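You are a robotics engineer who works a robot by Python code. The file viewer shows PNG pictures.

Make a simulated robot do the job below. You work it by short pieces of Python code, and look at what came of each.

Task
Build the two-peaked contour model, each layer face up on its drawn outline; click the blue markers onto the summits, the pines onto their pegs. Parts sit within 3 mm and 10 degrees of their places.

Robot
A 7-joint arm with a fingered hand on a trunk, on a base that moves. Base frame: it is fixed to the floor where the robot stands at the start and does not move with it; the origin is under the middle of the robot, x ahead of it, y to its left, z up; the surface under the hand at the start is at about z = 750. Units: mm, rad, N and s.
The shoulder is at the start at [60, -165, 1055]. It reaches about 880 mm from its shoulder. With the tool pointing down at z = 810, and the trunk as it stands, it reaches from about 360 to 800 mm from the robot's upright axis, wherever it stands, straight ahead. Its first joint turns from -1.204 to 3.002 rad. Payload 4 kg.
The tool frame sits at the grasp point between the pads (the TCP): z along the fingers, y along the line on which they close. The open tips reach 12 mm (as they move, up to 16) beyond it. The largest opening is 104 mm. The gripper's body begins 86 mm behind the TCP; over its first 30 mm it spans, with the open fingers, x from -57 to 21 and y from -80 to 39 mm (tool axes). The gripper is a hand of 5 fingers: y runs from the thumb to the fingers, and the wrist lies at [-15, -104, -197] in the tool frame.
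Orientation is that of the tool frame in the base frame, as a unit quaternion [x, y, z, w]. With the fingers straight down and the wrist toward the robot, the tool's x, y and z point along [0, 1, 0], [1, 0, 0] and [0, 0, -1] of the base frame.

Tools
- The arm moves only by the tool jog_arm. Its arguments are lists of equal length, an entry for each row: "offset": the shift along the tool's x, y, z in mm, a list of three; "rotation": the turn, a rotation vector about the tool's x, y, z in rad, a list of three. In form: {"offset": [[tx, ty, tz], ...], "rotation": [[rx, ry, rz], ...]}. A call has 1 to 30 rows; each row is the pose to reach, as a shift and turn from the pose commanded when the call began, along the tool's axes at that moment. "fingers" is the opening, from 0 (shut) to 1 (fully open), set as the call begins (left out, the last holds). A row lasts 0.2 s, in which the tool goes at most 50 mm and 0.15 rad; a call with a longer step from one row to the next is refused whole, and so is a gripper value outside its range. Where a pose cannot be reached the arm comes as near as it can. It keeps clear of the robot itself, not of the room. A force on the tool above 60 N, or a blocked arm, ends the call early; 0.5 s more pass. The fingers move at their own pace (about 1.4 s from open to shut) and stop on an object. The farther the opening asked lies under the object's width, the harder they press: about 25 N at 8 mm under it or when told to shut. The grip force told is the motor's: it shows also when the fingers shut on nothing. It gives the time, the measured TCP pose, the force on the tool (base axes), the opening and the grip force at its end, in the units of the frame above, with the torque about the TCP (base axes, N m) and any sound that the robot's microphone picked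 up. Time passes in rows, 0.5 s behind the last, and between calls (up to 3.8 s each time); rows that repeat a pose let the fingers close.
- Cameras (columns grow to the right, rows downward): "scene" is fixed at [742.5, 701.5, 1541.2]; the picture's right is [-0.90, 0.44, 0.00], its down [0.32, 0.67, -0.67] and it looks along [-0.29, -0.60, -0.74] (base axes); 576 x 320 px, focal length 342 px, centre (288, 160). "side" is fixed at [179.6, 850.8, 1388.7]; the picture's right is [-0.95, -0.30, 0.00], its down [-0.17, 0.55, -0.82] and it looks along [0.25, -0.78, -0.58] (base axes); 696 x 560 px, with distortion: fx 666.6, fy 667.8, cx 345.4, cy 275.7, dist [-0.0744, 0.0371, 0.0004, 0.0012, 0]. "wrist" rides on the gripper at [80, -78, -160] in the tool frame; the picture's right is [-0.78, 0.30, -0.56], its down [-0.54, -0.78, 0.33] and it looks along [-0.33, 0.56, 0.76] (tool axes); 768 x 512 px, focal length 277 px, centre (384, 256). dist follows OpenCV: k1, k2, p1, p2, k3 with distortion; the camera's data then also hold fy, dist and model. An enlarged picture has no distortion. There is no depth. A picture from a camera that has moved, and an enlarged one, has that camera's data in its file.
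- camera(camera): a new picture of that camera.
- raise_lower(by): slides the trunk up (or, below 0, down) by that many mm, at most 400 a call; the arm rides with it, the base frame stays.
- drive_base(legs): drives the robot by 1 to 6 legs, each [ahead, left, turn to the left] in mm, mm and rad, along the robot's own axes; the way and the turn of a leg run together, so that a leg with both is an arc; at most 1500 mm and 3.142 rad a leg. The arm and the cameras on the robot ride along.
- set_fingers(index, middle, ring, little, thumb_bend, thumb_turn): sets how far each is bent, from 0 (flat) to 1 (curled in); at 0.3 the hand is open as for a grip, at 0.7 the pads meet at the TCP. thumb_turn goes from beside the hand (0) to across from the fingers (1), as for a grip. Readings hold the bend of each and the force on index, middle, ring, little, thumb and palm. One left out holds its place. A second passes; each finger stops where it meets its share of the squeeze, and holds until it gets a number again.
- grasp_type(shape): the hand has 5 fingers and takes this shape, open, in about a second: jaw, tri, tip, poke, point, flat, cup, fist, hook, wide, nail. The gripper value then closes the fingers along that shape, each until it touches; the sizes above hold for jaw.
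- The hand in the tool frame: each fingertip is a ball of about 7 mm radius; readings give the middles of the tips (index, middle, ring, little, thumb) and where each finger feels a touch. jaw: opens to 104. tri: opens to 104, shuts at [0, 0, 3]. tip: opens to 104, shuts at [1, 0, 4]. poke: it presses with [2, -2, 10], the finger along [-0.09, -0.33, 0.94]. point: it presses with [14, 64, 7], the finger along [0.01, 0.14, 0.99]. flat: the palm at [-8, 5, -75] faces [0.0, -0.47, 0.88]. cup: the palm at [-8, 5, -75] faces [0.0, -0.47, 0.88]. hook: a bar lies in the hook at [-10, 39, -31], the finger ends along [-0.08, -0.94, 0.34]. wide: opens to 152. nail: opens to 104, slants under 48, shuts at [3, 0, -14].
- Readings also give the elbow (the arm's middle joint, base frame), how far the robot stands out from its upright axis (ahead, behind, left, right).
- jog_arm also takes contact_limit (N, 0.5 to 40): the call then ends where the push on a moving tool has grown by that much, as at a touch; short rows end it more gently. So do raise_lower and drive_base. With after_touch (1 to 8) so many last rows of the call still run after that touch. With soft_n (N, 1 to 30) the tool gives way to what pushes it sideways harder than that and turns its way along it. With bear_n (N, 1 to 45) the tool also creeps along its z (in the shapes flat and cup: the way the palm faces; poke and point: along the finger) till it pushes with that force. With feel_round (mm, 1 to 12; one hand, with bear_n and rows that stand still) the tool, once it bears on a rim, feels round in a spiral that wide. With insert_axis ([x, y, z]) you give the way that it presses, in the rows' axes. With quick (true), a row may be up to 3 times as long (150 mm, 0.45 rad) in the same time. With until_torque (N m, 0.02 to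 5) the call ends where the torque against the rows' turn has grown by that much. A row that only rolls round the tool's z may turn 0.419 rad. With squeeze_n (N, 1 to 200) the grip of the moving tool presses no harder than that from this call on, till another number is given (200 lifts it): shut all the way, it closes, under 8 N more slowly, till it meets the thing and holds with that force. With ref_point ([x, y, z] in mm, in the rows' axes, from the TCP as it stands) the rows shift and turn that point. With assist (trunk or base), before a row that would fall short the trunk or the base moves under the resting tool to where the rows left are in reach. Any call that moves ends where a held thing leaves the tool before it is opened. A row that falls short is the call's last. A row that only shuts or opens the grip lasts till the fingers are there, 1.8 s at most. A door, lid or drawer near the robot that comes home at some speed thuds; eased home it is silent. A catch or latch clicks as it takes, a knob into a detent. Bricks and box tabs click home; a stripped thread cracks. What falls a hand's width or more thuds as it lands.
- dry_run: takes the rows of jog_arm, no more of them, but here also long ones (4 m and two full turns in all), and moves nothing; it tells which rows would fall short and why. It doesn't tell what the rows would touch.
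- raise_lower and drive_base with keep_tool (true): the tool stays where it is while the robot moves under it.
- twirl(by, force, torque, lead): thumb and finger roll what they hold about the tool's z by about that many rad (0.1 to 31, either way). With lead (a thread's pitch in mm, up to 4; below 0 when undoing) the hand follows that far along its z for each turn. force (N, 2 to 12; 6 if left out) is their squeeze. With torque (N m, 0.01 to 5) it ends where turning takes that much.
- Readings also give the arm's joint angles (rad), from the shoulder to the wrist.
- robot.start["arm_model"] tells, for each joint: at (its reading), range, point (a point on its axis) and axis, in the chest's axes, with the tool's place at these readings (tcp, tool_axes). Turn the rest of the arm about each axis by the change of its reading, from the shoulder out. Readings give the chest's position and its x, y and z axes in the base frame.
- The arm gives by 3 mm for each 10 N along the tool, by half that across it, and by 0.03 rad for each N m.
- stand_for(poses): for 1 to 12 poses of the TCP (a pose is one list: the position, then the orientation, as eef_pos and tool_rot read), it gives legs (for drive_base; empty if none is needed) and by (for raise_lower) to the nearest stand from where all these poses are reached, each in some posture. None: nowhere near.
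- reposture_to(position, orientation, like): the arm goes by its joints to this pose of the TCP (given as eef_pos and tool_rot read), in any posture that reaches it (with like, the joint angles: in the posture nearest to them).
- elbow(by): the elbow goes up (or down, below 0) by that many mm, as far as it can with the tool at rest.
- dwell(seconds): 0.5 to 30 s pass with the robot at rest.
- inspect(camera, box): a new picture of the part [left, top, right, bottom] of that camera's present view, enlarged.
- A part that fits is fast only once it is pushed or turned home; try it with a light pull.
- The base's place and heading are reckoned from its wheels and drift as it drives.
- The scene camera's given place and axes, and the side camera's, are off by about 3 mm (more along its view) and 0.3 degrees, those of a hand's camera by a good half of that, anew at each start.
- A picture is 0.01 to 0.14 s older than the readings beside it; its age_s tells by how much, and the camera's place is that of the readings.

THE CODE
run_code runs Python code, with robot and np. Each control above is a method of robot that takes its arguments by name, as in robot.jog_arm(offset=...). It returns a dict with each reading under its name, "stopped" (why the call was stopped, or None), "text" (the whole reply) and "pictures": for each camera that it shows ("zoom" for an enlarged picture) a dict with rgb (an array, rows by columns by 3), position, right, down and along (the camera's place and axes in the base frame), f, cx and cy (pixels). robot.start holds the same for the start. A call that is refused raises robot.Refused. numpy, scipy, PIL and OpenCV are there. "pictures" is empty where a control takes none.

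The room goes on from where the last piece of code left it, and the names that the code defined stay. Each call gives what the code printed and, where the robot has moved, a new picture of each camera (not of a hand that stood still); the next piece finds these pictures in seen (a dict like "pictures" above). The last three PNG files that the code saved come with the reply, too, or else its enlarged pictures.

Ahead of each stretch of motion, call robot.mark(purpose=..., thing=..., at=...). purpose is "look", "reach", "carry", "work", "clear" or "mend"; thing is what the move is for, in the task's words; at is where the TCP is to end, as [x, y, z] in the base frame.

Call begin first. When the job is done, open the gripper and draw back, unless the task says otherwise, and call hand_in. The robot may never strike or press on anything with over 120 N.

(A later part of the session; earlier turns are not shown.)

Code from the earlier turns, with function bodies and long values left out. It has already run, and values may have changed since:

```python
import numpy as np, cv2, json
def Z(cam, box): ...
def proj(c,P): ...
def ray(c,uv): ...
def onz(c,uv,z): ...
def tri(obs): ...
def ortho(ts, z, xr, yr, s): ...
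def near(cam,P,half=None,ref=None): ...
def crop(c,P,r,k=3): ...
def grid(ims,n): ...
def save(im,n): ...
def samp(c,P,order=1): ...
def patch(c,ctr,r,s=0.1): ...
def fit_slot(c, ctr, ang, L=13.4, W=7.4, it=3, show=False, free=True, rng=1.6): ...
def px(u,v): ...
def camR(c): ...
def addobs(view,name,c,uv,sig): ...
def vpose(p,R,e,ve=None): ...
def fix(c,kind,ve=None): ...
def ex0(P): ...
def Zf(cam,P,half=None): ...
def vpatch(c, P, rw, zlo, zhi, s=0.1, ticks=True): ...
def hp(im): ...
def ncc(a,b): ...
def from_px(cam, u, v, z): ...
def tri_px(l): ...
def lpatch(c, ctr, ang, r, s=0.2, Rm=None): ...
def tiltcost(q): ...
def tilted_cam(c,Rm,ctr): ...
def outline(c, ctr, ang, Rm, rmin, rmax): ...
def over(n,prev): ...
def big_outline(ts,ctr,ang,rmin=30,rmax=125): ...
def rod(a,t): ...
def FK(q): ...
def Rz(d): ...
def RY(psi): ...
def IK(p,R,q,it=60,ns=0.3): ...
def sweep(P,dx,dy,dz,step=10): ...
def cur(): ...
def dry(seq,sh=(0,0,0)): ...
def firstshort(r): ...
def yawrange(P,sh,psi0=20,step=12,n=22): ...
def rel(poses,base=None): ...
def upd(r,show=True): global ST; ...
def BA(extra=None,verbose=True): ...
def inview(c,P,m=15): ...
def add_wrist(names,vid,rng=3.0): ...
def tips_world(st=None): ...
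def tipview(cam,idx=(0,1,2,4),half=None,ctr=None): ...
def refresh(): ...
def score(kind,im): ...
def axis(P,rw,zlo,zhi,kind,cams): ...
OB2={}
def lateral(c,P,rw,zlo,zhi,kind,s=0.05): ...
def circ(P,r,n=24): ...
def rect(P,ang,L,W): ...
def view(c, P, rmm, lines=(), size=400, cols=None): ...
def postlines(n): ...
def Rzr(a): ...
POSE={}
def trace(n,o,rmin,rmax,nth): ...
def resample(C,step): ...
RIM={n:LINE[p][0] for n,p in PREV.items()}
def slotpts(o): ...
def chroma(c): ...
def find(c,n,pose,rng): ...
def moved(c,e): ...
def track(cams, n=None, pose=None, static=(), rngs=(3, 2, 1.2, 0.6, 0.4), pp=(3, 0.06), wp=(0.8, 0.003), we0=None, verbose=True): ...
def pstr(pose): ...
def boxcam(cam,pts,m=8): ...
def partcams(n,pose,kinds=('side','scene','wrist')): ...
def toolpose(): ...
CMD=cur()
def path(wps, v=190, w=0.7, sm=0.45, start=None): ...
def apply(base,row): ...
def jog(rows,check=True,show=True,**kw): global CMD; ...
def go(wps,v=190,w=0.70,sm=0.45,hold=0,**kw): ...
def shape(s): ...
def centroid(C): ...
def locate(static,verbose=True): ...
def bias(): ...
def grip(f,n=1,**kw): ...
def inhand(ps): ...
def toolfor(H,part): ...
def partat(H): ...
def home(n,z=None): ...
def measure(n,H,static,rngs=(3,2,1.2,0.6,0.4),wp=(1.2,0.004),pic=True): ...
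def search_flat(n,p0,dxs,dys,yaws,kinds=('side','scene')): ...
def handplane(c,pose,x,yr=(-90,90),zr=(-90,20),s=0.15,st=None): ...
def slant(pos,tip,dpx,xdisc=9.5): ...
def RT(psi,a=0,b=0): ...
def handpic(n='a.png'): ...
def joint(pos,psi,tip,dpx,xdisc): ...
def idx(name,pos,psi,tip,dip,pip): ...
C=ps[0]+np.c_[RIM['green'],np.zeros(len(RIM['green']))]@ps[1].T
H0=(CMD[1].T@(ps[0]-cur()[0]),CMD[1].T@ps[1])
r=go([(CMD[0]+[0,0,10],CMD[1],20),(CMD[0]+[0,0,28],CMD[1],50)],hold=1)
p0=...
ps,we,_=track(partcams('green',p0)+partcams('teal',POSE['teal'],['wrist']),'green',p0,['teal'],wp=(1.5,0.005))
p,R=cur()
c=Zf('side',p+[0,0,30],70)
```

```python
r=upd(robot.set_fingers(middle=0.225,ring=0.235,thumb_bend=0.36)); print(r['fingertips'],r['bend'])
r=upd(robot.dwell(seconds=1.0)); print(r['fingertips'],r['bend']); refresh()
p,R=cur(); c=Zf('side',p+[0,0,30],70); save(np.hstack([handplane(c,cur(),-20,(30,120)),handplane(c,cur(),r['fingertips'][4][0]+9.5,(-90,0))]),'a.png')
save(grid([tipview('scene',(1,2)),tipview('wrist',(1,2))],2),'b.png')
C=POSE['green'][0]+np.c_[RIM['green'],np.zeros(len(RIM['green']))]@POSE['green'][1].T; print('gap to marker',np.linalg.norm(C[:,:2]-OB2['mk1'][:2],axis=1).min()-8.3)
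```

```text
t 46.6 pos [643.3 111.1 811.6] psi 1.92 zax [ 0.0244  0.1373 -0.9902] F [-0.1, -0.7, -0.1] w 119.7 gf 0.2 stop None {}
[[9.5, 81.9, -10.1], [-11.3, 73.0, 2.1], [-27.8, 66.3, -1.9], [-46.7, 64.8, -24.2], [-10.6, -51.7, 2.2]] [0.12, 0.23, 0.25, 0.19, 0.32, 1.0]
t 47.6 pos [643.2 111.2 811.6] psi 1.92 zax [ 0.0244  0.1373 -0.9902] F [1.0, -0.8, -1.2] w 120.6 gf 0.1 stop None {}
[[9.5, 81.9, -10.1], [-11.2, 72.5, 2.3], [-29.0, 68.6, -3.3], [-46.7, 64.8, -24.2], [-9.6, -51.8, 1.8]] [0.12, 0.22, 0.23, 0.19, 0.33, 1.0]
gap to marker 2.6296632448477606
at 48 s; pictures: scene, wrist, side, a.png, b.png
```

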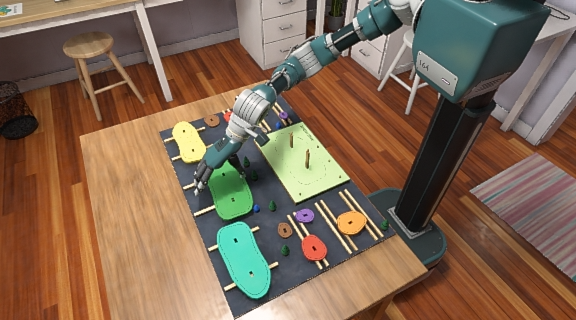

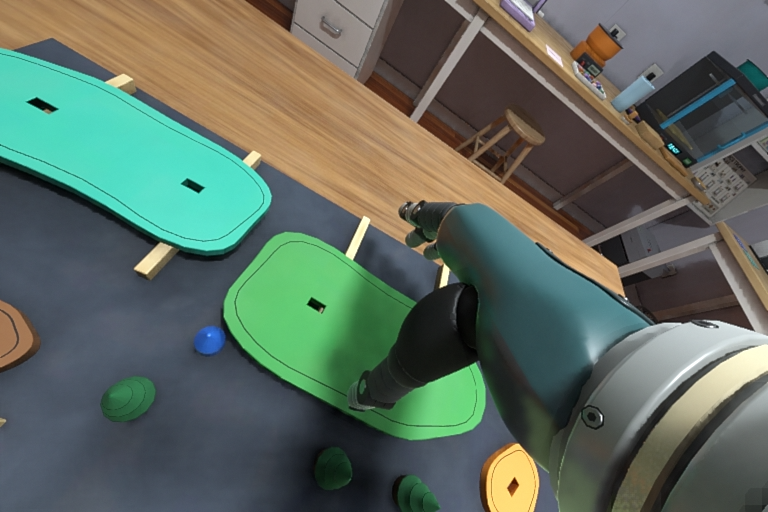

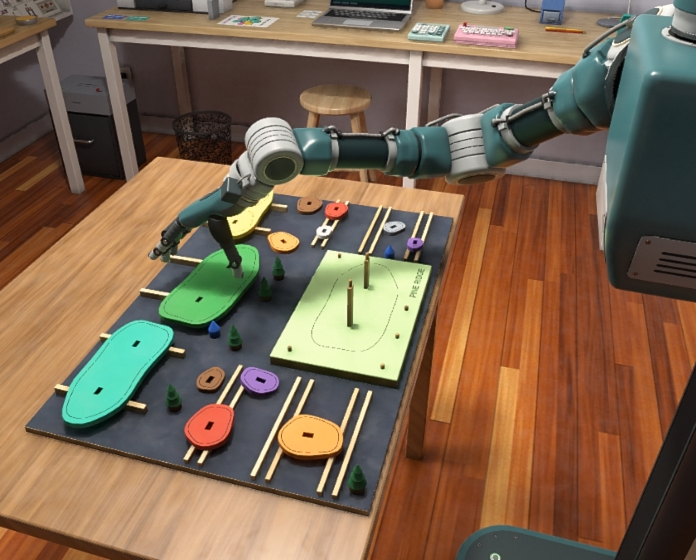

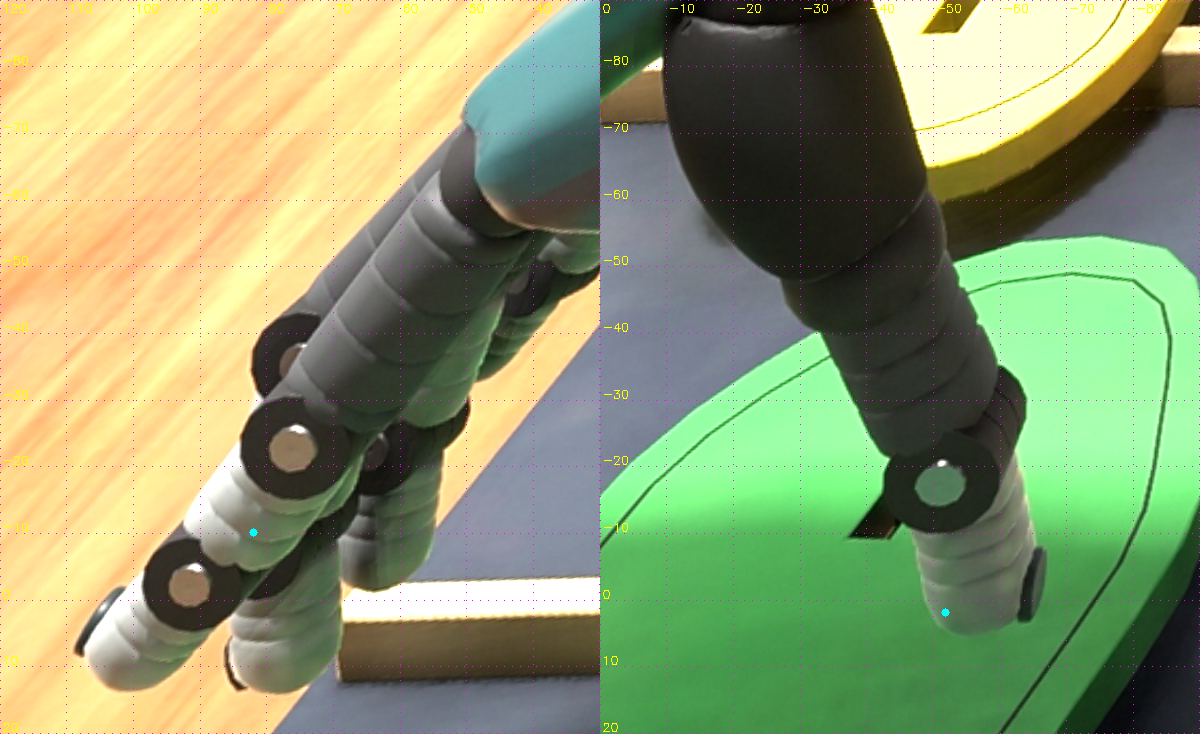

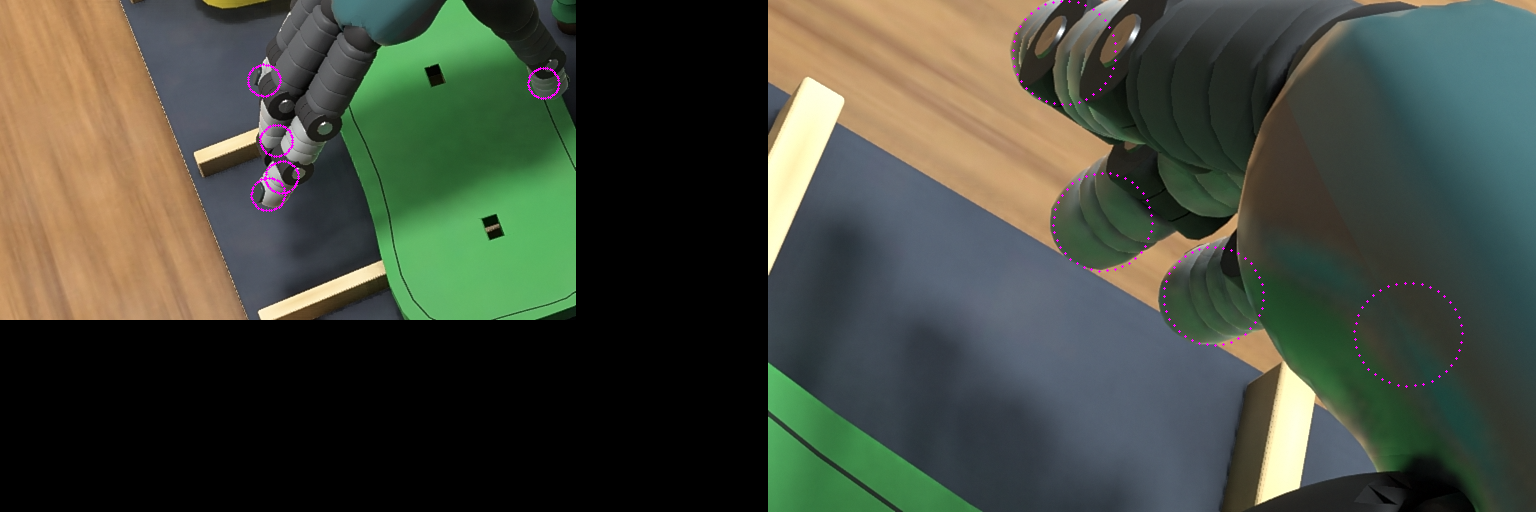

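```python
p,R=POSE['green']
tp_=np.array([[-11.2,71,2.5],[-29,68.6,-3.3],[-10,-51.8,2]])
for a in (-1,-1.5,-2):
    Rg=RT(2.5,a,8.5); w=tp_@Rg.T; print(a,np.round(w[:,2]-w[2,2]+771.3,1))
Rg=RT(2.5,-1.0,8.5)
thumb_w=p+R@np.array([1.0,52.3+7.2+2.4,0]); thumb_w[2]=771.3
tcp=thumb_w-Rg@tp_[2]; print(tcp,thumb_w,np.linalg.norm(thumb_w[:2]-OB2['pine3'][:2]))
robot.mark(purpose='mend',thing='green layer: grip it anew with the bent thumb deep beside the rim',at=tcp.round(1).tolist())
tcp=tcp+np.array([0.6,0,0.8])
r=go([(np.r_[tcp[:2],808],Rg,50),(tcp,Rg,30)],contact_limit=2.5); print(r['fingertips'],np.round(tips_world(),1))
we=locate(['green','teal'])
save(grid([tipview('side',(4,)),tipview('side',(1,2)),tipview('wrist',(4,)),tipview('wrist',(1,))],2),'a.png')
```

```text
-1 [772.8 775.8 771.3]
-1.5 [773.8 776.9 771.3]
-2 [774.9 777.9 771.3]
[623.89975602 114.78862062 775.65963411] [572.63570828 102.94670357 771.3       ] 24.090990418284086
t 50.4 pos [623.7 115.  776.7] psi 2.38 zax [ 0.0082  0.1469 -0.9891] F [0.4, 1.1, 0.7] w 121.4 gf 0.0 stop None {}
   meas-cmd [-0.8   0.21  0.24] [-0.0015  0.003  -0.0022] ff [0.1, 0.1, 0.0, 0.0, 0.1, 0.0] q [ 0.7   0.52 -0.85  1.56  0.51 -1.1   0.77]
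[[9.5, 81.9, -10.1], [-11.2, 72.5, 2.3], [-29.0, 68.6, -3.3], [-46.7, 64.8, -24.2], [-9.6, -51.8, 1.8]] [[705.  126.3 789.3]
 [696.6 107.3 773.8]
 [693.5  88.7 776.7]
 [690.3  68.  794.7]
 [572.4 103.6 772.8]]
   wrist/green:282:0.06 wrist/teal:445:0.04 | sd [3. 3. 3.] [3.44 3.44 3.44] | wrist err [-0.24  1.35  0.17] [ 0.0005 -0.0026 -0.0007]
   TCP error by wrist camera [0.15 1.37 0.36]
at 50 s; pictures: scene, wrist, side, a.png
```

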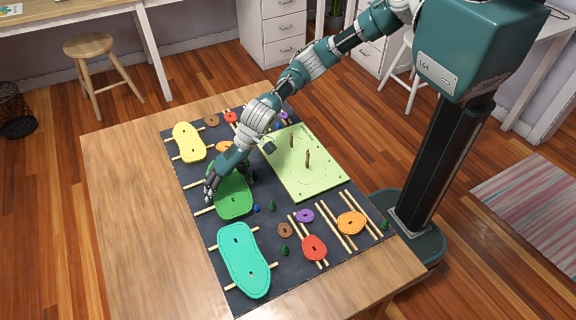

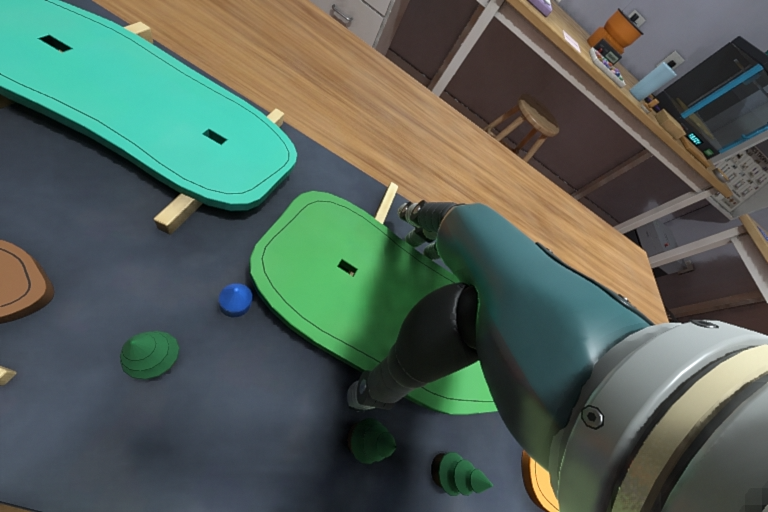

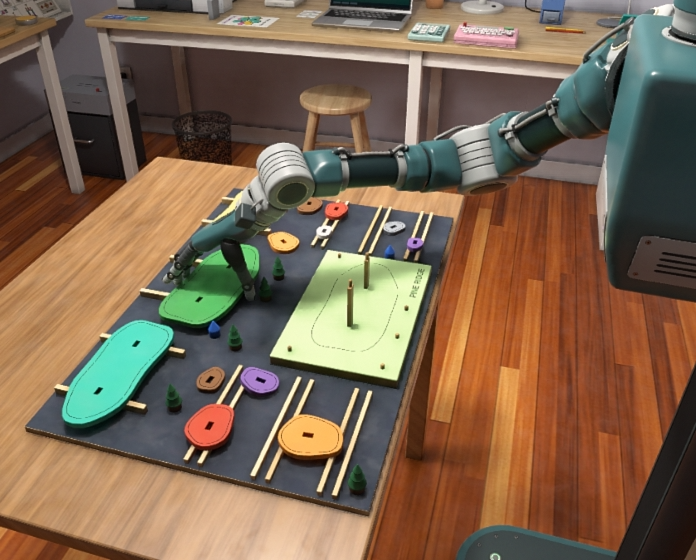

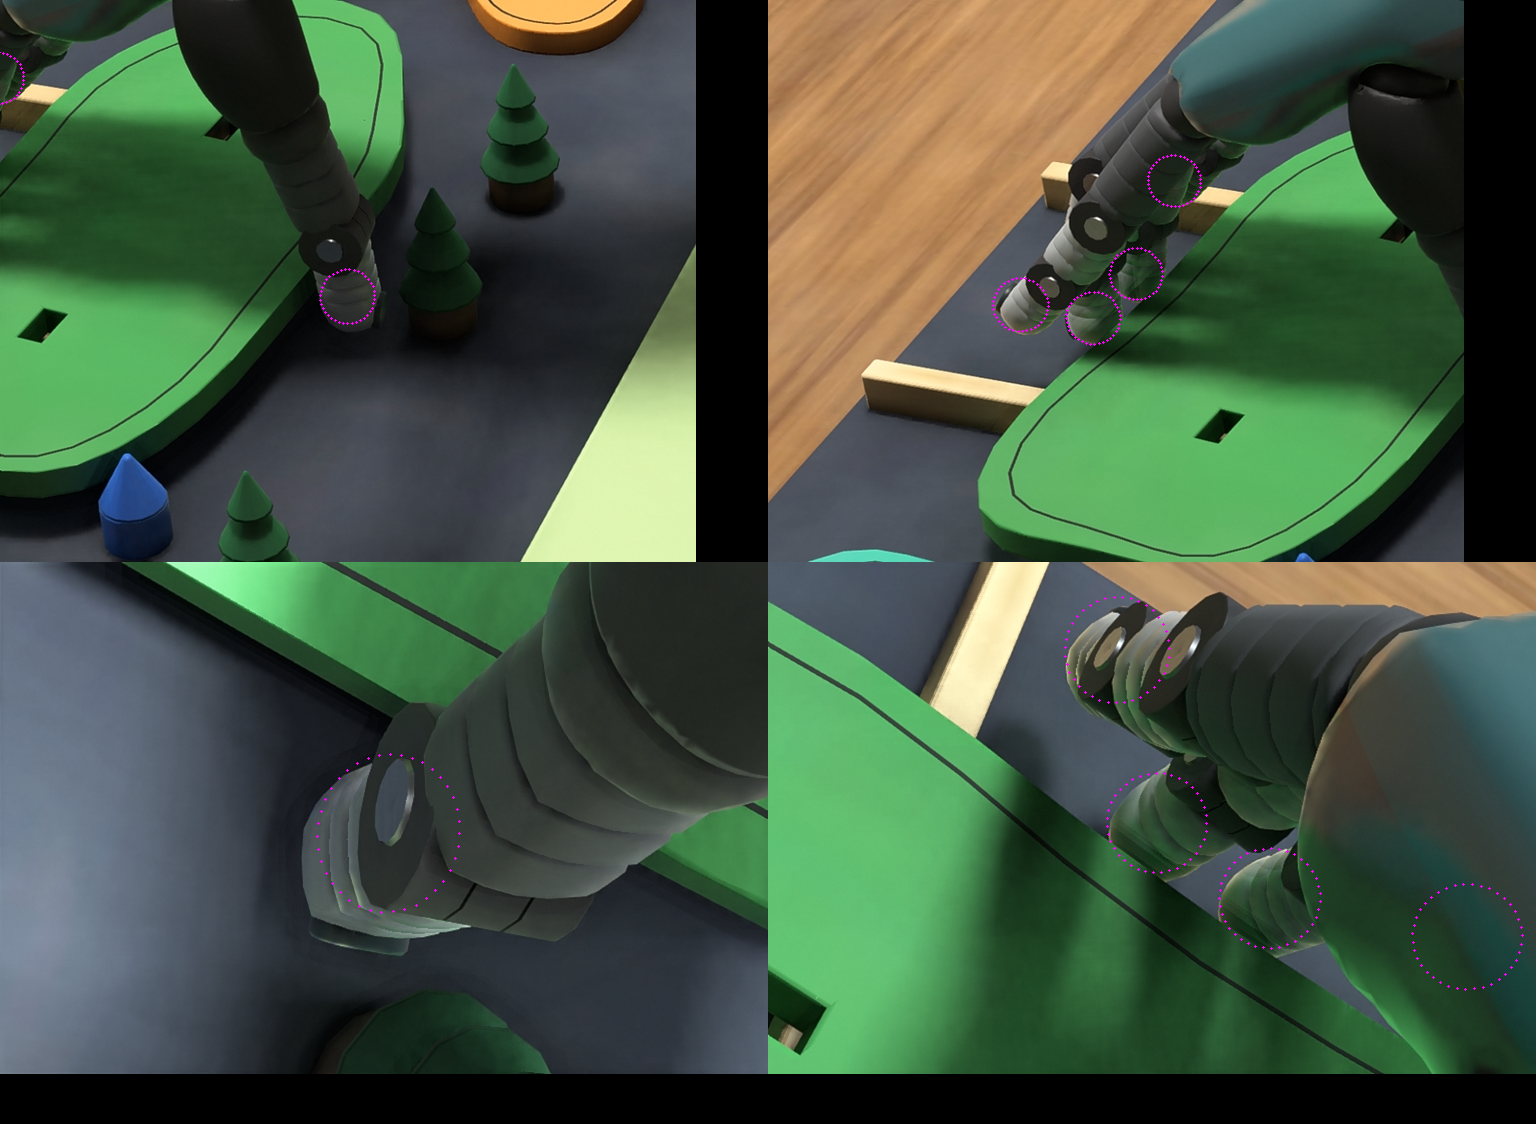

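```python
r=go([(CMD[0]+[0.5,0,-1.8],CMD[1],10)],sm=0.2)
r=upd(robot.set_fingers(middle=0.24,thumb_bend=0.55)); print(r['fingertips'],r['bend'],r['finger forces'],r.get('touch'))
r=upd(robot.dwell(seconds=1.0)); print(r['fingertips'],r['bend'],r['finger forces'],r.get('touch'),r['mean force'],np.round(tips_world(),1)); refresh()
p0=search_flat('green',POSE['green'],np.arange(-3,12,1.),np.arange(-5,5,1.),np.arange(-5,6.1,1))
ps,we,_=track(partcams('green',p0)+partcams('teal',POSE['teal'],['wrist']),'green',p0,['teal'],wp=(1.5,0.005)); print(pstr(ps))
p,R=cur(); c=Zf('side',p+[0,0,30],70); save(np.hstack([handplane(c,cur(),-20,(30,120)),handplane(c,cur(),r['fingertips'][4][0]+9.5,(-90,0))]),'a.png')
```

```text
t 51.4 pos [624.1 115.5 774.6] psi 2.38 zax [ 0.0082  0.1469 -0.9891] F [0.3, -0.1, 0.7] w 122.5 gf 0.0 stop None {}
   meas-cmd [-0.9   0.71 -0.06] [-0.0015  0.003  -0.0022] ff [0.0, 0.0, 0.1, 0.0, 0.0, 0.0] q [ 0.7   0.52 -0.85  1.55  0.51 -1.1   0.77]
t 52.6 pos [624.1 115.2 774.3] psi 2.38 zax [ 0.0082  0.1469 -0.9891] F [-0.2, 0.3, -0.8] w 119.4 gf 0.1 stop None {}
[[8.9, 83.1, -12.6], [-9.5, 69.6, 1.2], [-29.0, 68.6, -3.3], [-46.7, 64.8, -24.2], [-10.1, -48.5, 2.7]] [0.13, 0.24, 0.23, 0.19, 0.32, 1.0] [0.1, 0.5, 0.1, 0.1, 0.0, 0.0] [None, [-8.5, 62.6, 1.8], None, None, None]
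t 53.6 pos [623.9 115.3 774.4] psi 2.38 zax [ 0.0082  0.1469 -0.9891] F [0.0, 0.4, 0.9] w 118.7 gf 0.1 stop None {}
[[9.0, 83.4, -10.7], [-9.2, 73.0, -0.5], [-29.0, 68.6, -3.3], [-46.7, 64.8, -24.2], [-10.1, -48.5, 2.7]] [0.11, 0.22, 0.23, 0.19, 0.32, 1.0] [0.0, 0.1, 0.0, 0.0, 0.0, 0.0] None [0.28, -0.1, 0.25] [[706.7 126.1 787.5]
 [697.2 109.2 774.6]
 [693.7  89.  774.4]
 [690.5  68.3 792.4]
 [575.9 103.7 769.6]]
search 0.2275046 1.0 0.0 0.0
   side/green:442:0.03 scene/green:227:0.07 wrist/green:288:0.05 wrist/teal:440:0.04 | sd [0.01 0.02 0.02] [0.01 0.01 0.01] | wrist err [-0.35  0.15 -0.33] [-0.0011 -0.0016 -0.0006]
p [635.39  99.06 779.85] yaw 86.97 normal [-0.0004  0.0007]
at 54 s; pictures: scene, wrist, side, a.png
```

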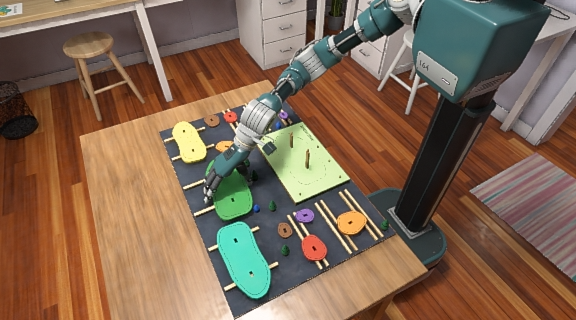

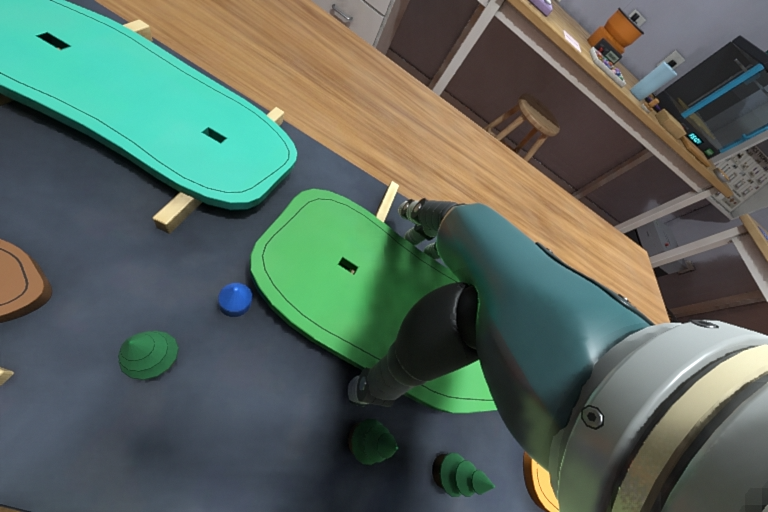

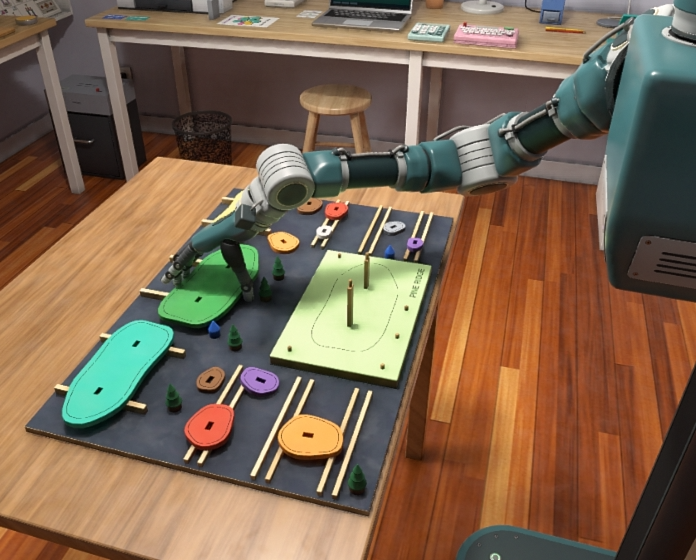

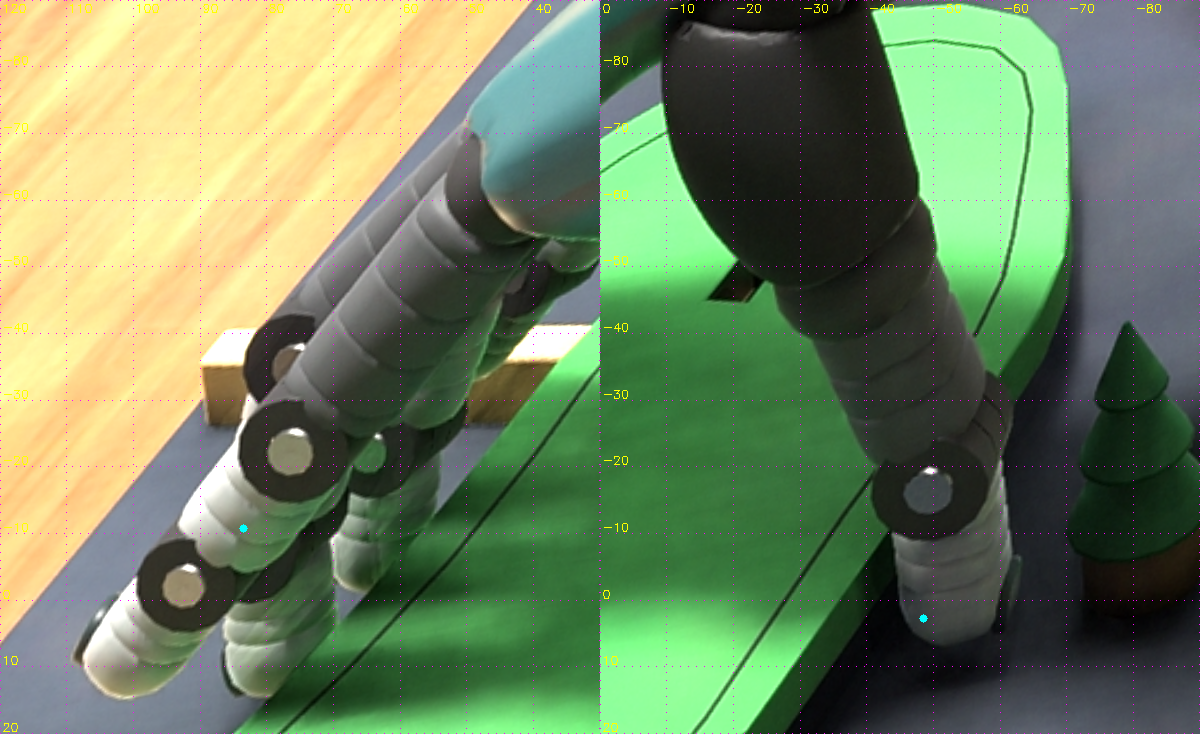

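```python
POSE['green']=ps
r=upd(robot.set_fingers(thumb_bend=0.55)); print(r['fingertips'],r['bend'],r['finger forces'],r.get('touch'))
r=upd(robot.dwell(seconds=0.8)); print(r['fingertips'],r['bend'],r['finger forces'],r.get('touch'),r['mean force'],np.round(tips_world(),1)); refresh()
p0=search_flat('green',POSE['green'],np.arange(-3,12,1.),np.arange(-5,5,1.),np.arange(-5,8.1,1))
ps,we,_=track(partcams('green',p0)+partcams('teal',POSE['teal'],['wrist']),'green',p0,['teal'],wp=(1.5,0.005)); print(pstr(ps))
p,R=cur(); c=Zf('side',p+[0,0,30],70); save(np.hstack([handplane(c,cur(),-20,(30,120)),handplane(c,cur(),r['fingertips'][4][0]+9.5,(-90,0))]),'a.png')
```

```text
t 54.6 pos [624.1 115.2 774.3] psi 2.38 zax [ 0.0082  0.1469 -0.9891] F [0.7, -0.5, 0.0] w 121.9 gf 0.5 stop None {}
[[9.0, 83.4, -10.7], [-10.6, 69.5, 2.3], [-29.0, 68.6, -3.3], [-46.7, 64.8, -24.2], [-9.0, -51.8, 1.8]] [0.11, 0.24, 0.23, 0.19, 0.32, 1.0] [0.0, 0.2, 0.0, 0.0, 0.0, 0.0] None
t 55.4 pos [624.1 115.3 774.4] psi 2.38 zax [ 0.0082  0.1469 -0.9891] F [0.4, -0.1, 0.1] w 122.9 gf 0.1 stop None {}
[[9.0, 83.4, -10.7], [-10.6, 69.5, 2.3], [-29.0, 68.6, -3.3], [-46.7, 64.8, -24.2], [-9.5, -53.1, 1.3]] [0.11, 0.24, 0.23, 0.19, 0.11, 1.0] [0.1, 0.2, 0.1, 0.1, 0.0, 0.0] None [0.23, -0.09, -0.03] [[706.9 126.1 787.5]
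 [694.  108.  771.6]
 [693.9  89.  774.4]
 [690.7  68.3 792.4]
 [571.5 103.9 771. ]]
search 0.22775054 1.0 0.0 0.0
   side/green:447:0.04 scene/green:234:0.08 wrist/green:281:0.05 wrist/teal:444:0.04 | sd [0.01 0.02 0.02] [0.01 0.01 0.01] | wrist err [-0.4   0.16 -0.4 ] [-0.0012 -0.0016 -0.0008]
p [636.08  99.19 779.87] yaw 86.72 normal [-0.0004  0.0012]
at 55 s; pictures: scene, wrist, side, a.png
```

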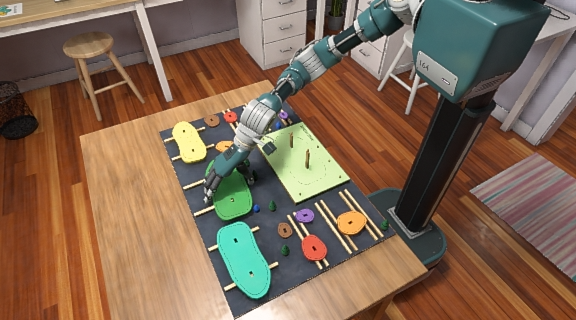

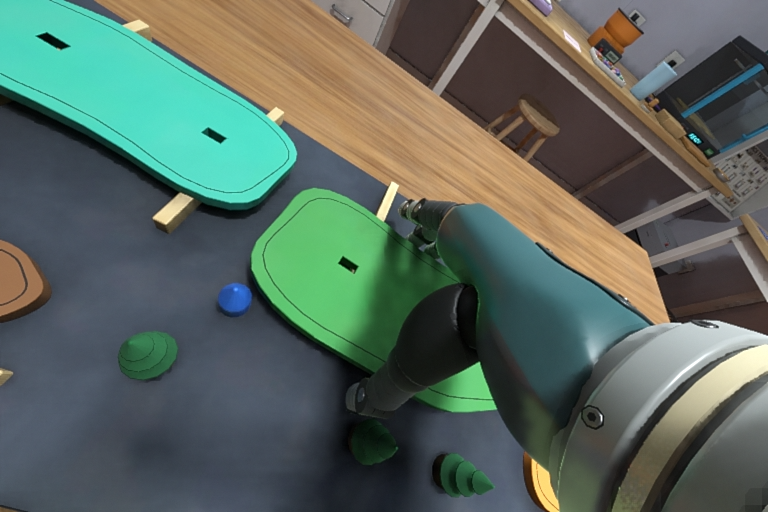

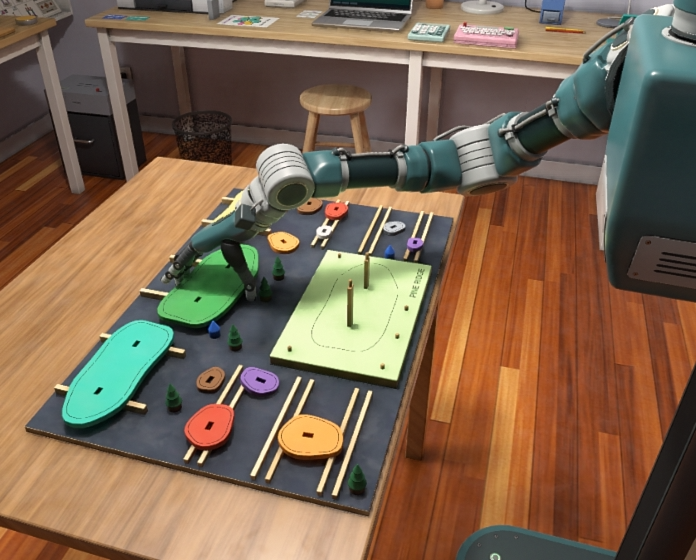

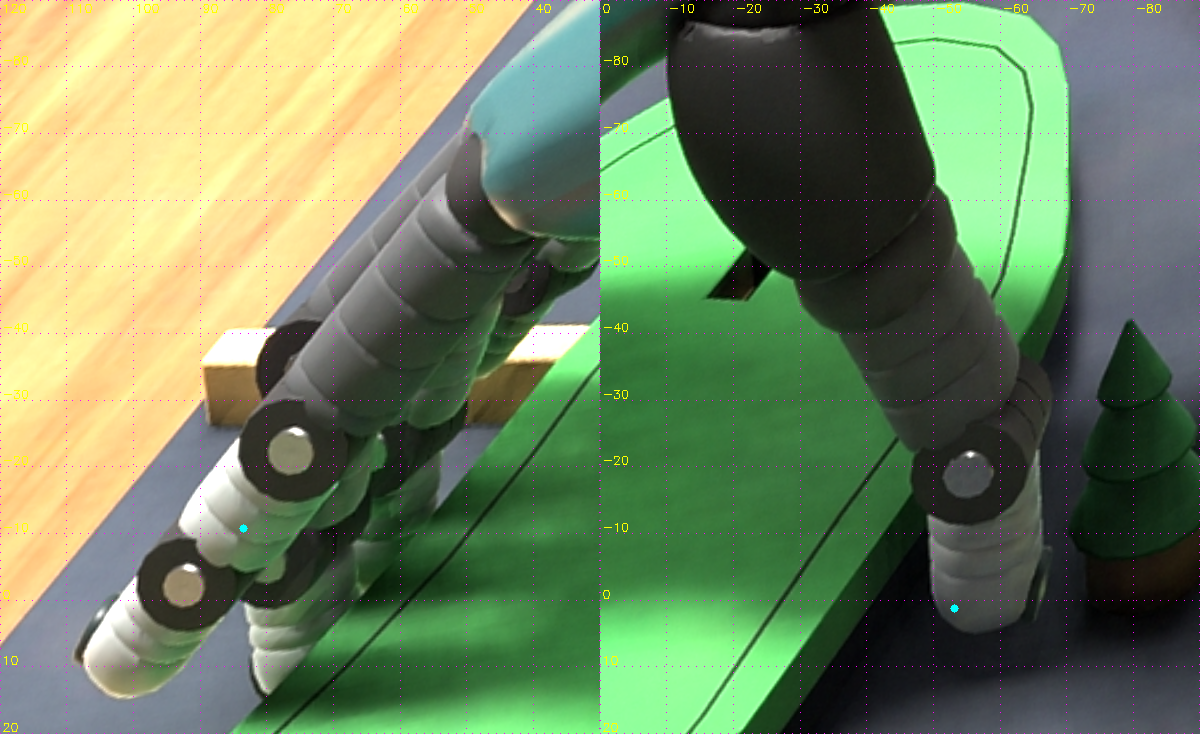

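```python
POSE['green']=ps
r=upd(robot.set_fingers(middle=0.275,ring=0.275,thumb_bend=0.55)); print(r['fingertips'],r['bend'],r['finger forces'],r.get('touch'))
r=upd(robot.dwell(seconds=0.8)); print(r['fingertips'],r['bend'],r['finger forces'],r.get('touch'),r['mean force'],np.round(tips_world(),1)); refresh()
p0=search_flat('green',POSE['green'],np.arange(-8,8,1.),np.arange(-5,5,1.),np.arange(-5,8.1,1))
ps,we,_=track(partcams('green',p0)+partcams('teal',POSE['teal'],['wrist']),'green',p0,['teal'],wp=(1.5,0.005)); print(pstr(ps))
p,R=cur(); c=Zf('side',p+[0,0,30],70); save(np.hstack([handplane(c,cur(),-20,(30,120)),handplane(c,cur(),r['fingertips'][4][0]+9.5,(-90,0))]),'a.png')
```

```text
t 56.7 pos [624.1 115.2 774.3] psi 2.38 zax [ 0.0081  0.1497 -0.9887] F [0.8, 0.0, 0.1] w 121.2 gf 2.3 stop None {}
[[9.0, 83.4, -10.7], [-11.2, 62.8, 3.1], [-27.6, 61.4, -1.5], [-46.7, 64.8, -24.2], [-7.4, -50.6, 2.2]] [0.11, 0.28, 0.29, 0.19, 0.32, 1.0] [0.0, 2.3, 0.2, 0.0, 2.3, 0.0] [None, [-9.5, 57.4, 2.9], None, None, [-7.5, -43.9, -2.6]]
t 57.7 pos [624.  115.3 774.2] psi 2.22 zax [ 0.007   0.1455 -0.9893] F [0.2, -0.7, -0.3] w 121.2 gf 2.1 stop None {}
[[9.0, 83.4, -10.7], [-11.2, 62.8, 3.1], [-27.1, 62.9, -1.3], [-46.7, 64.8, -24.2], [-8.8, -51.3, 2.4]] [0.11, 0.28, 0.28, 0.19, 0.32, 1.0] [0.0, 2.5, 0.0, 0.1, 2.2, 0.1] [None, [-9.3, 57.4, 3.1], None, None, [-9.3, -45.5, -3.0]] [0.18, -0.05, 0.16] [[706.9 125.9 787.2]
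 [687.2 107.1 770.3]
 [687.9  90.8 772.4]
 [690.5  68.1 792.2]
 [573.1 105.  769.9]]
search 0.21873856 -6.0 0.0 0.0
   side/green:427:0.02 scene/green:226:0.07 wrist/green:285:0.05 wrist/teal:433:0.04 | sd [0.01 0.02 0.02] [0.01 0.01 0.01] | wrist err [-0.44  0.1  -0.43] [-0.0009 -0.0019 -0.0005]
p [630.27  99.13 779.86] yaw 86.91 normal [0.0006 0.0008]
at 58 s; pictures: scene, wrist, side, a.png
```

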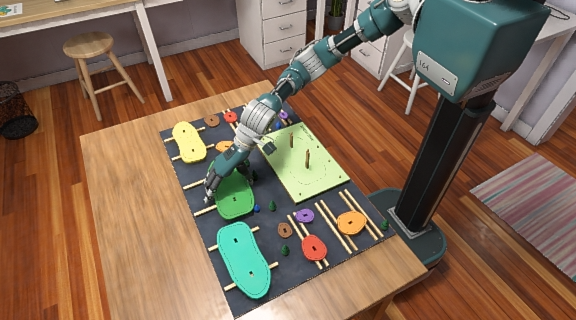

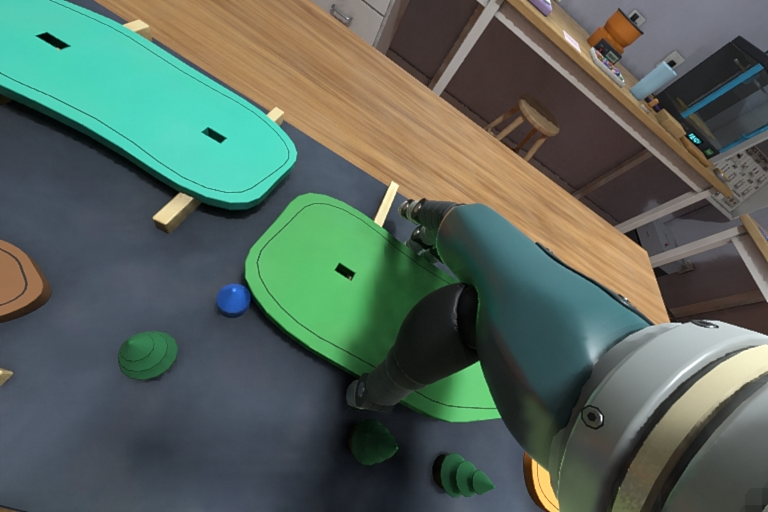

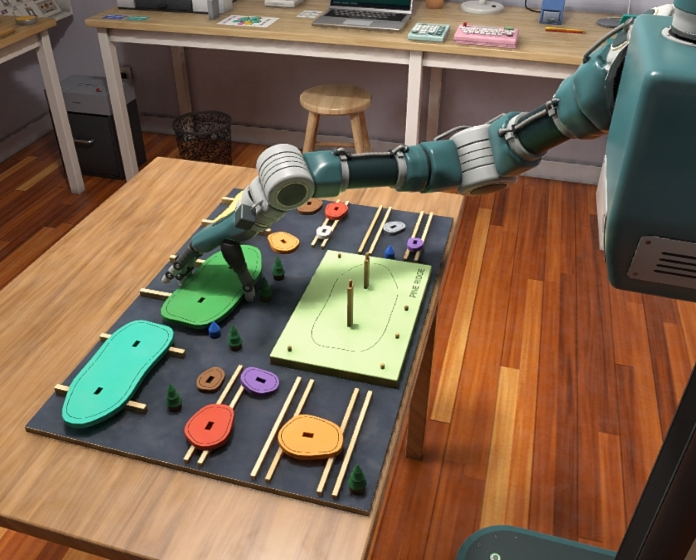

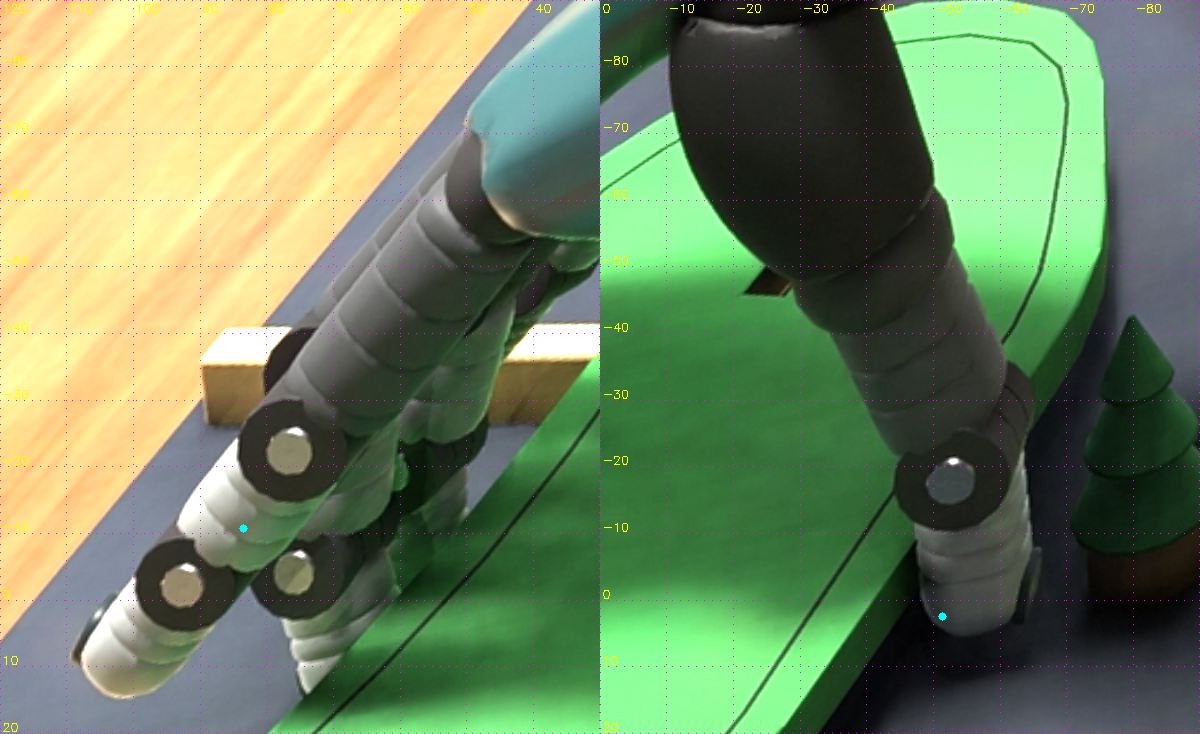

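```python
POSE['green']=ps
r=upd(robot.set_fingers(ring=0.315,thumb_bend=0.6)); print(r['fingertips'],r['bend'],r['finger forces'],r.get('touch'))
r=upd(robot.dwell(seconds=0.8)); print(r['fingertips'],r['bend'],r['finger forces'],r.get('touch'),r['mean force'],np.round(tips_world(),1)); refresh()
p0=search_flat('green',POSE['green'],np.arange(-6,8,1.),np.arange(-5,5,1.),np.arange(-8,5.1,1))
ps,we,_=track(partcams('green',p0)+partcams('teal',POSE['teal'],['wrist']),'green',p0,['teal'],wp=(1.5,0.005)); print(pstr(ps))
p,R=cur(); c=Zf('side',p+[0,0,30],70); save(np.hstack([handplane(c,cur(),-20,(30,120)),handplane(c,cur(),r['fingertips'][4][0]+9.5,(-90,0))]),'a.png')
```

```text
t 58.6 pos [624.1 115.4 774.3] psi 2.53 zax [ 0.0093  0.1483 -0.9889] F [-0.7, 0.4, 0.4] w 122.6 gf 3.7 stop None {}
[[9.0, 83.4, -10.7], [-11.2, 64.9, 3.6], [-28.7, 56.9, -0.3], [-46.7, 64.8, -24.2], [-6.2, -52.6, 1.9]] [0.11, 0.26, 0.32, 0.19, 0.19, 1.0] [0.0, 0.0, 3.7, 0.0, 3.2, 0.0] [None, None, [-27.3, 51.6, 0.5], None, [-6.5, -46.9, -1.3]]
t 59.6 pos [624.2 115.3 774.4] psi 2.53 zax [ 0.0108  0.147  -0.9891] F [0.6, -0.4, 0.0] w 123.4 gf 3.7 stop None {}
[[9.0, 83.4, -10.7], [-10.9, 64.3, 3.1], [-29.1, 55.7, -0.5], [-46.7, 64.8, -24.2], [-6.1, -54.2, 1.0]] [0.11, 0.27, 0.33, 0.19, 0.22, 1.0] [0.0, 0.1, 3.9, 0.1, 3.1, 0.1] [None, None, [-27.6, 51.9, 0.2], None, [-6.3, -48.2, -0.6]] [0.44, 0.25, 0.2] [[707.  126.3 787.8]
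 [689.  107.8 770.9]
 [681.2  88.9 771.6]
 [690.8  68.5 792.6]
 [570.4 107.  771.6]]
search 0.22299354 -3.0 0.0 -2.0
   side/green:416:0.04 scene/green:221:0.07 wrist/green:281:0.05 wrist/teal:432:0.04 | sd [0.01 0.02 0.02] [0.01 0.01 0.01] | wrist err [-0.35  0.08 -0.36] [-0.0011 -0.0015 -0.0006]
p [626.97  99.21 780.09] yaw 84.72 normal [0.004  0.0008]
at 60 s; pictures: scene, wrist, side, a.png
```

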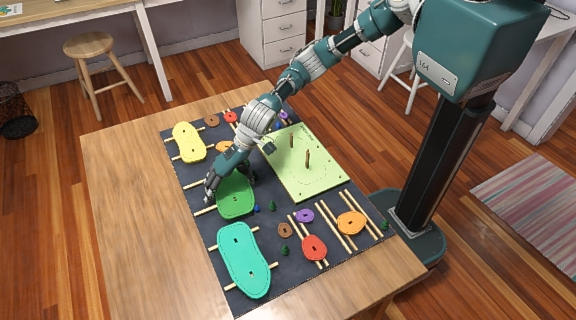

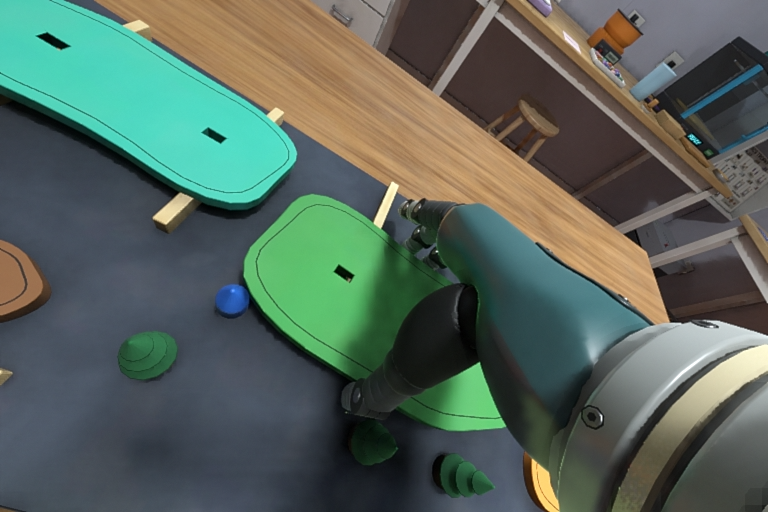

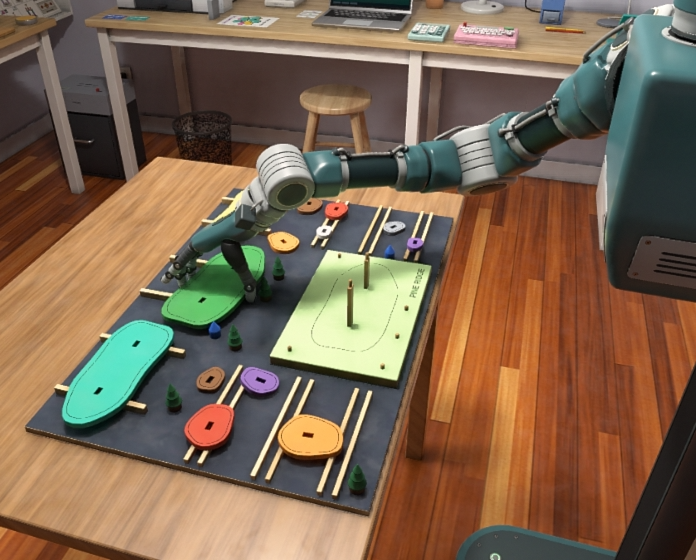

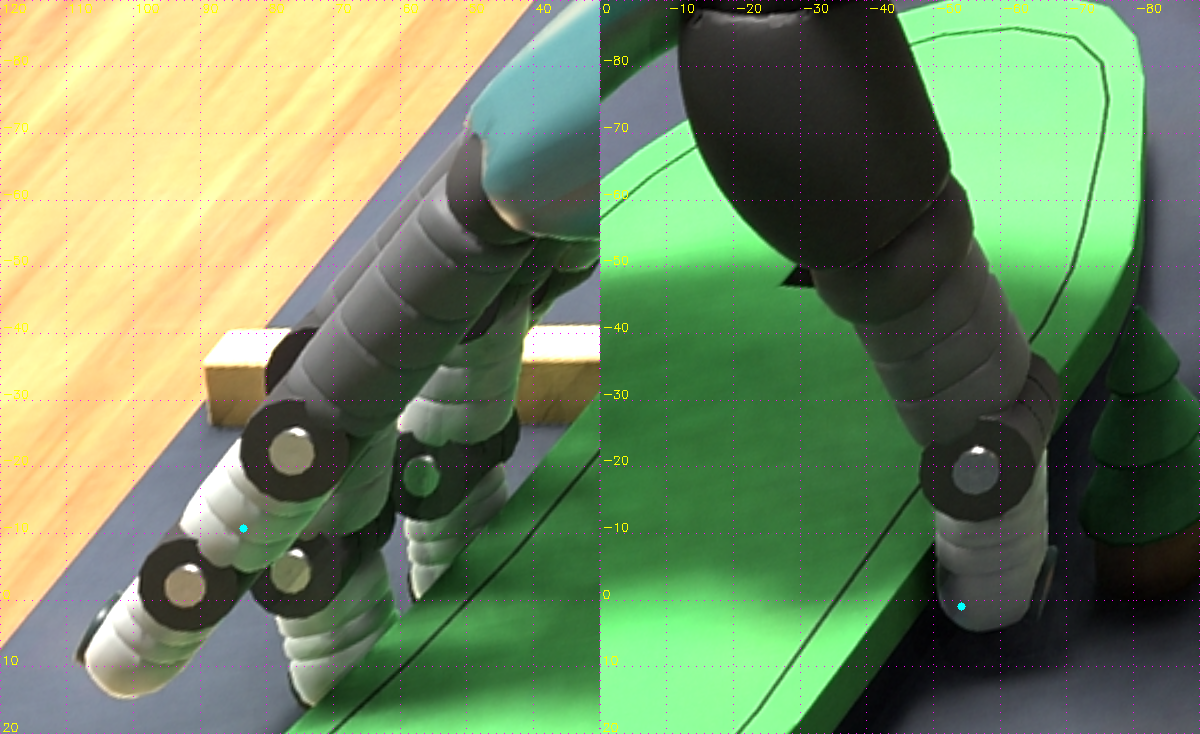

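```python
POSE['green']=ps
r=go([(CMD[0]+[14,0,0],CMD[1],20)]); print(r['fingertips'],r.get('touch'))
r=upd(robot.set_fingers(middle=0.325)); print(r['fingertips'],r['bend'],r['finger forces'],r.get('touch'))
r=upd(robot.dwell(seconds=0.8)); print(r['fingertips'],r['bend'],r['finger forces'],r.get('touch'),r['mean force'],np.round(tips_world(),1)); refresh()
p0=search_flat('green',POSE['green'],np.arange(6,20,1.),np.arange(-5,5,1.),np.arange(-4,8.1,1))
ps,we,_=track(partcams('green',p0)+partcams('teal',POSE['teal'],['wrist']),'green',p0,['teal'],wp=(1.5,0.005)); print(pstr(ps))
p,R=cur(); c=Zf('side',p+[0,0,30],70); save(np.hstack([handplane(c,cur(),-20,(30,120)),handplane(c,cur(),r['fingertips'][4][0]+9.5,(-90,0))]),'a.png')
```

```text
t 61.0 pos [637.1 115.3 774.2] psi 2.29 zax [ 0.0083  0.1468 -0.9891] F [-0.3, -0.2, -0.1] w 124.0 gf 3.3 stop None {}
   meas-cmd [-1.9   0.51 -0.46] [-0.0016  0.0031 -0.0036] ff [0.1, 0.0, 3.2, 0.0, 3.9, 0.1] q [ 0.72  0.5  -0.85  1.5   0.52 -1.08  0.74]
[[9.0, 83.4, -10.7], [-10.9, 64.3, 3.1], [-29.1, 55.5, 1.2], [-46.7, 64.8, -24.2], [-5.6, -54.8, 1.0]] [None, None, [-27.3, 50.4, 0.5], None, [-6.1, -48.3, -2.6]]
t 61.9 pos [637.1 115.4 773.7] psi 2.38 zax [ 0.0067  0.1483 -0.9889] F [-0.1, -0.5, -0.1] w 124.2 gf 4.2 stop None {}
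[[9.0, 83.4, -10.7], [-10.9, 57.9, 4.7], [-27.4, 59.8, -0.3], [-46.7, 64.8, -24.2], [-5.6, -54.8, 1.0]] [0.11, 0.31, 0.3, 0.19, 0.2, 1.0] [0.0, 4.2, 0.0, 0.1, 4.2, 0.0] [None, [-9.2, 52.9, 0.7], None, None, [-6.5, -49.3, -3.2]]
t 62.7 pos [637.  115.4 773.7] psi 2.38 zax [ 0.0067  0.1483 -0.9889] F [0.7, -0.6, 0.7] w 124.6 gf 4.1 stop None {}
[[9.0, 83.4, -10.7], [-11.5, 57.5, 4.0], [-27.4, 59.5, 0.2], [-46.7, 64.8, -24.2], [-5.6, -54.8, 1.0]] [0.11, 0.32, 0.3, 0.19, 0.22, 1.0] [0.0, 4.1, 0.0, 0.1, 4.2, 0.0] [None, [-9.8, 53.0, 2.1], None, None, [-6.9, -49.0, -4.0]] [0.43, -0.18, -0.07] [[719.9 126.2 786.7]
 [695.  107.  768.8]
 [697.6  90.8 770.2]
 [703.6  68.4 791.6]
 [582.5 107.7 771.2]]
search 0.21063511 12.0 -1.0 0.0
   side/green:410:0.03 scene/green:211:0.08 wrist/green:276:0.05 wrist/teal:468:0.05 | sd [0.01 0.02 0.02] [0.01 0.01 0.01] | wrist err [ 0.99  0.46 -0.62] [-0.0004 -0.0031 -0.0006]
p [638.5   98.71 779.99] yaw 84.98 normal [-0.0048  0.0008]
at 63 s; pictures: scene, wrist, side, a.png
```

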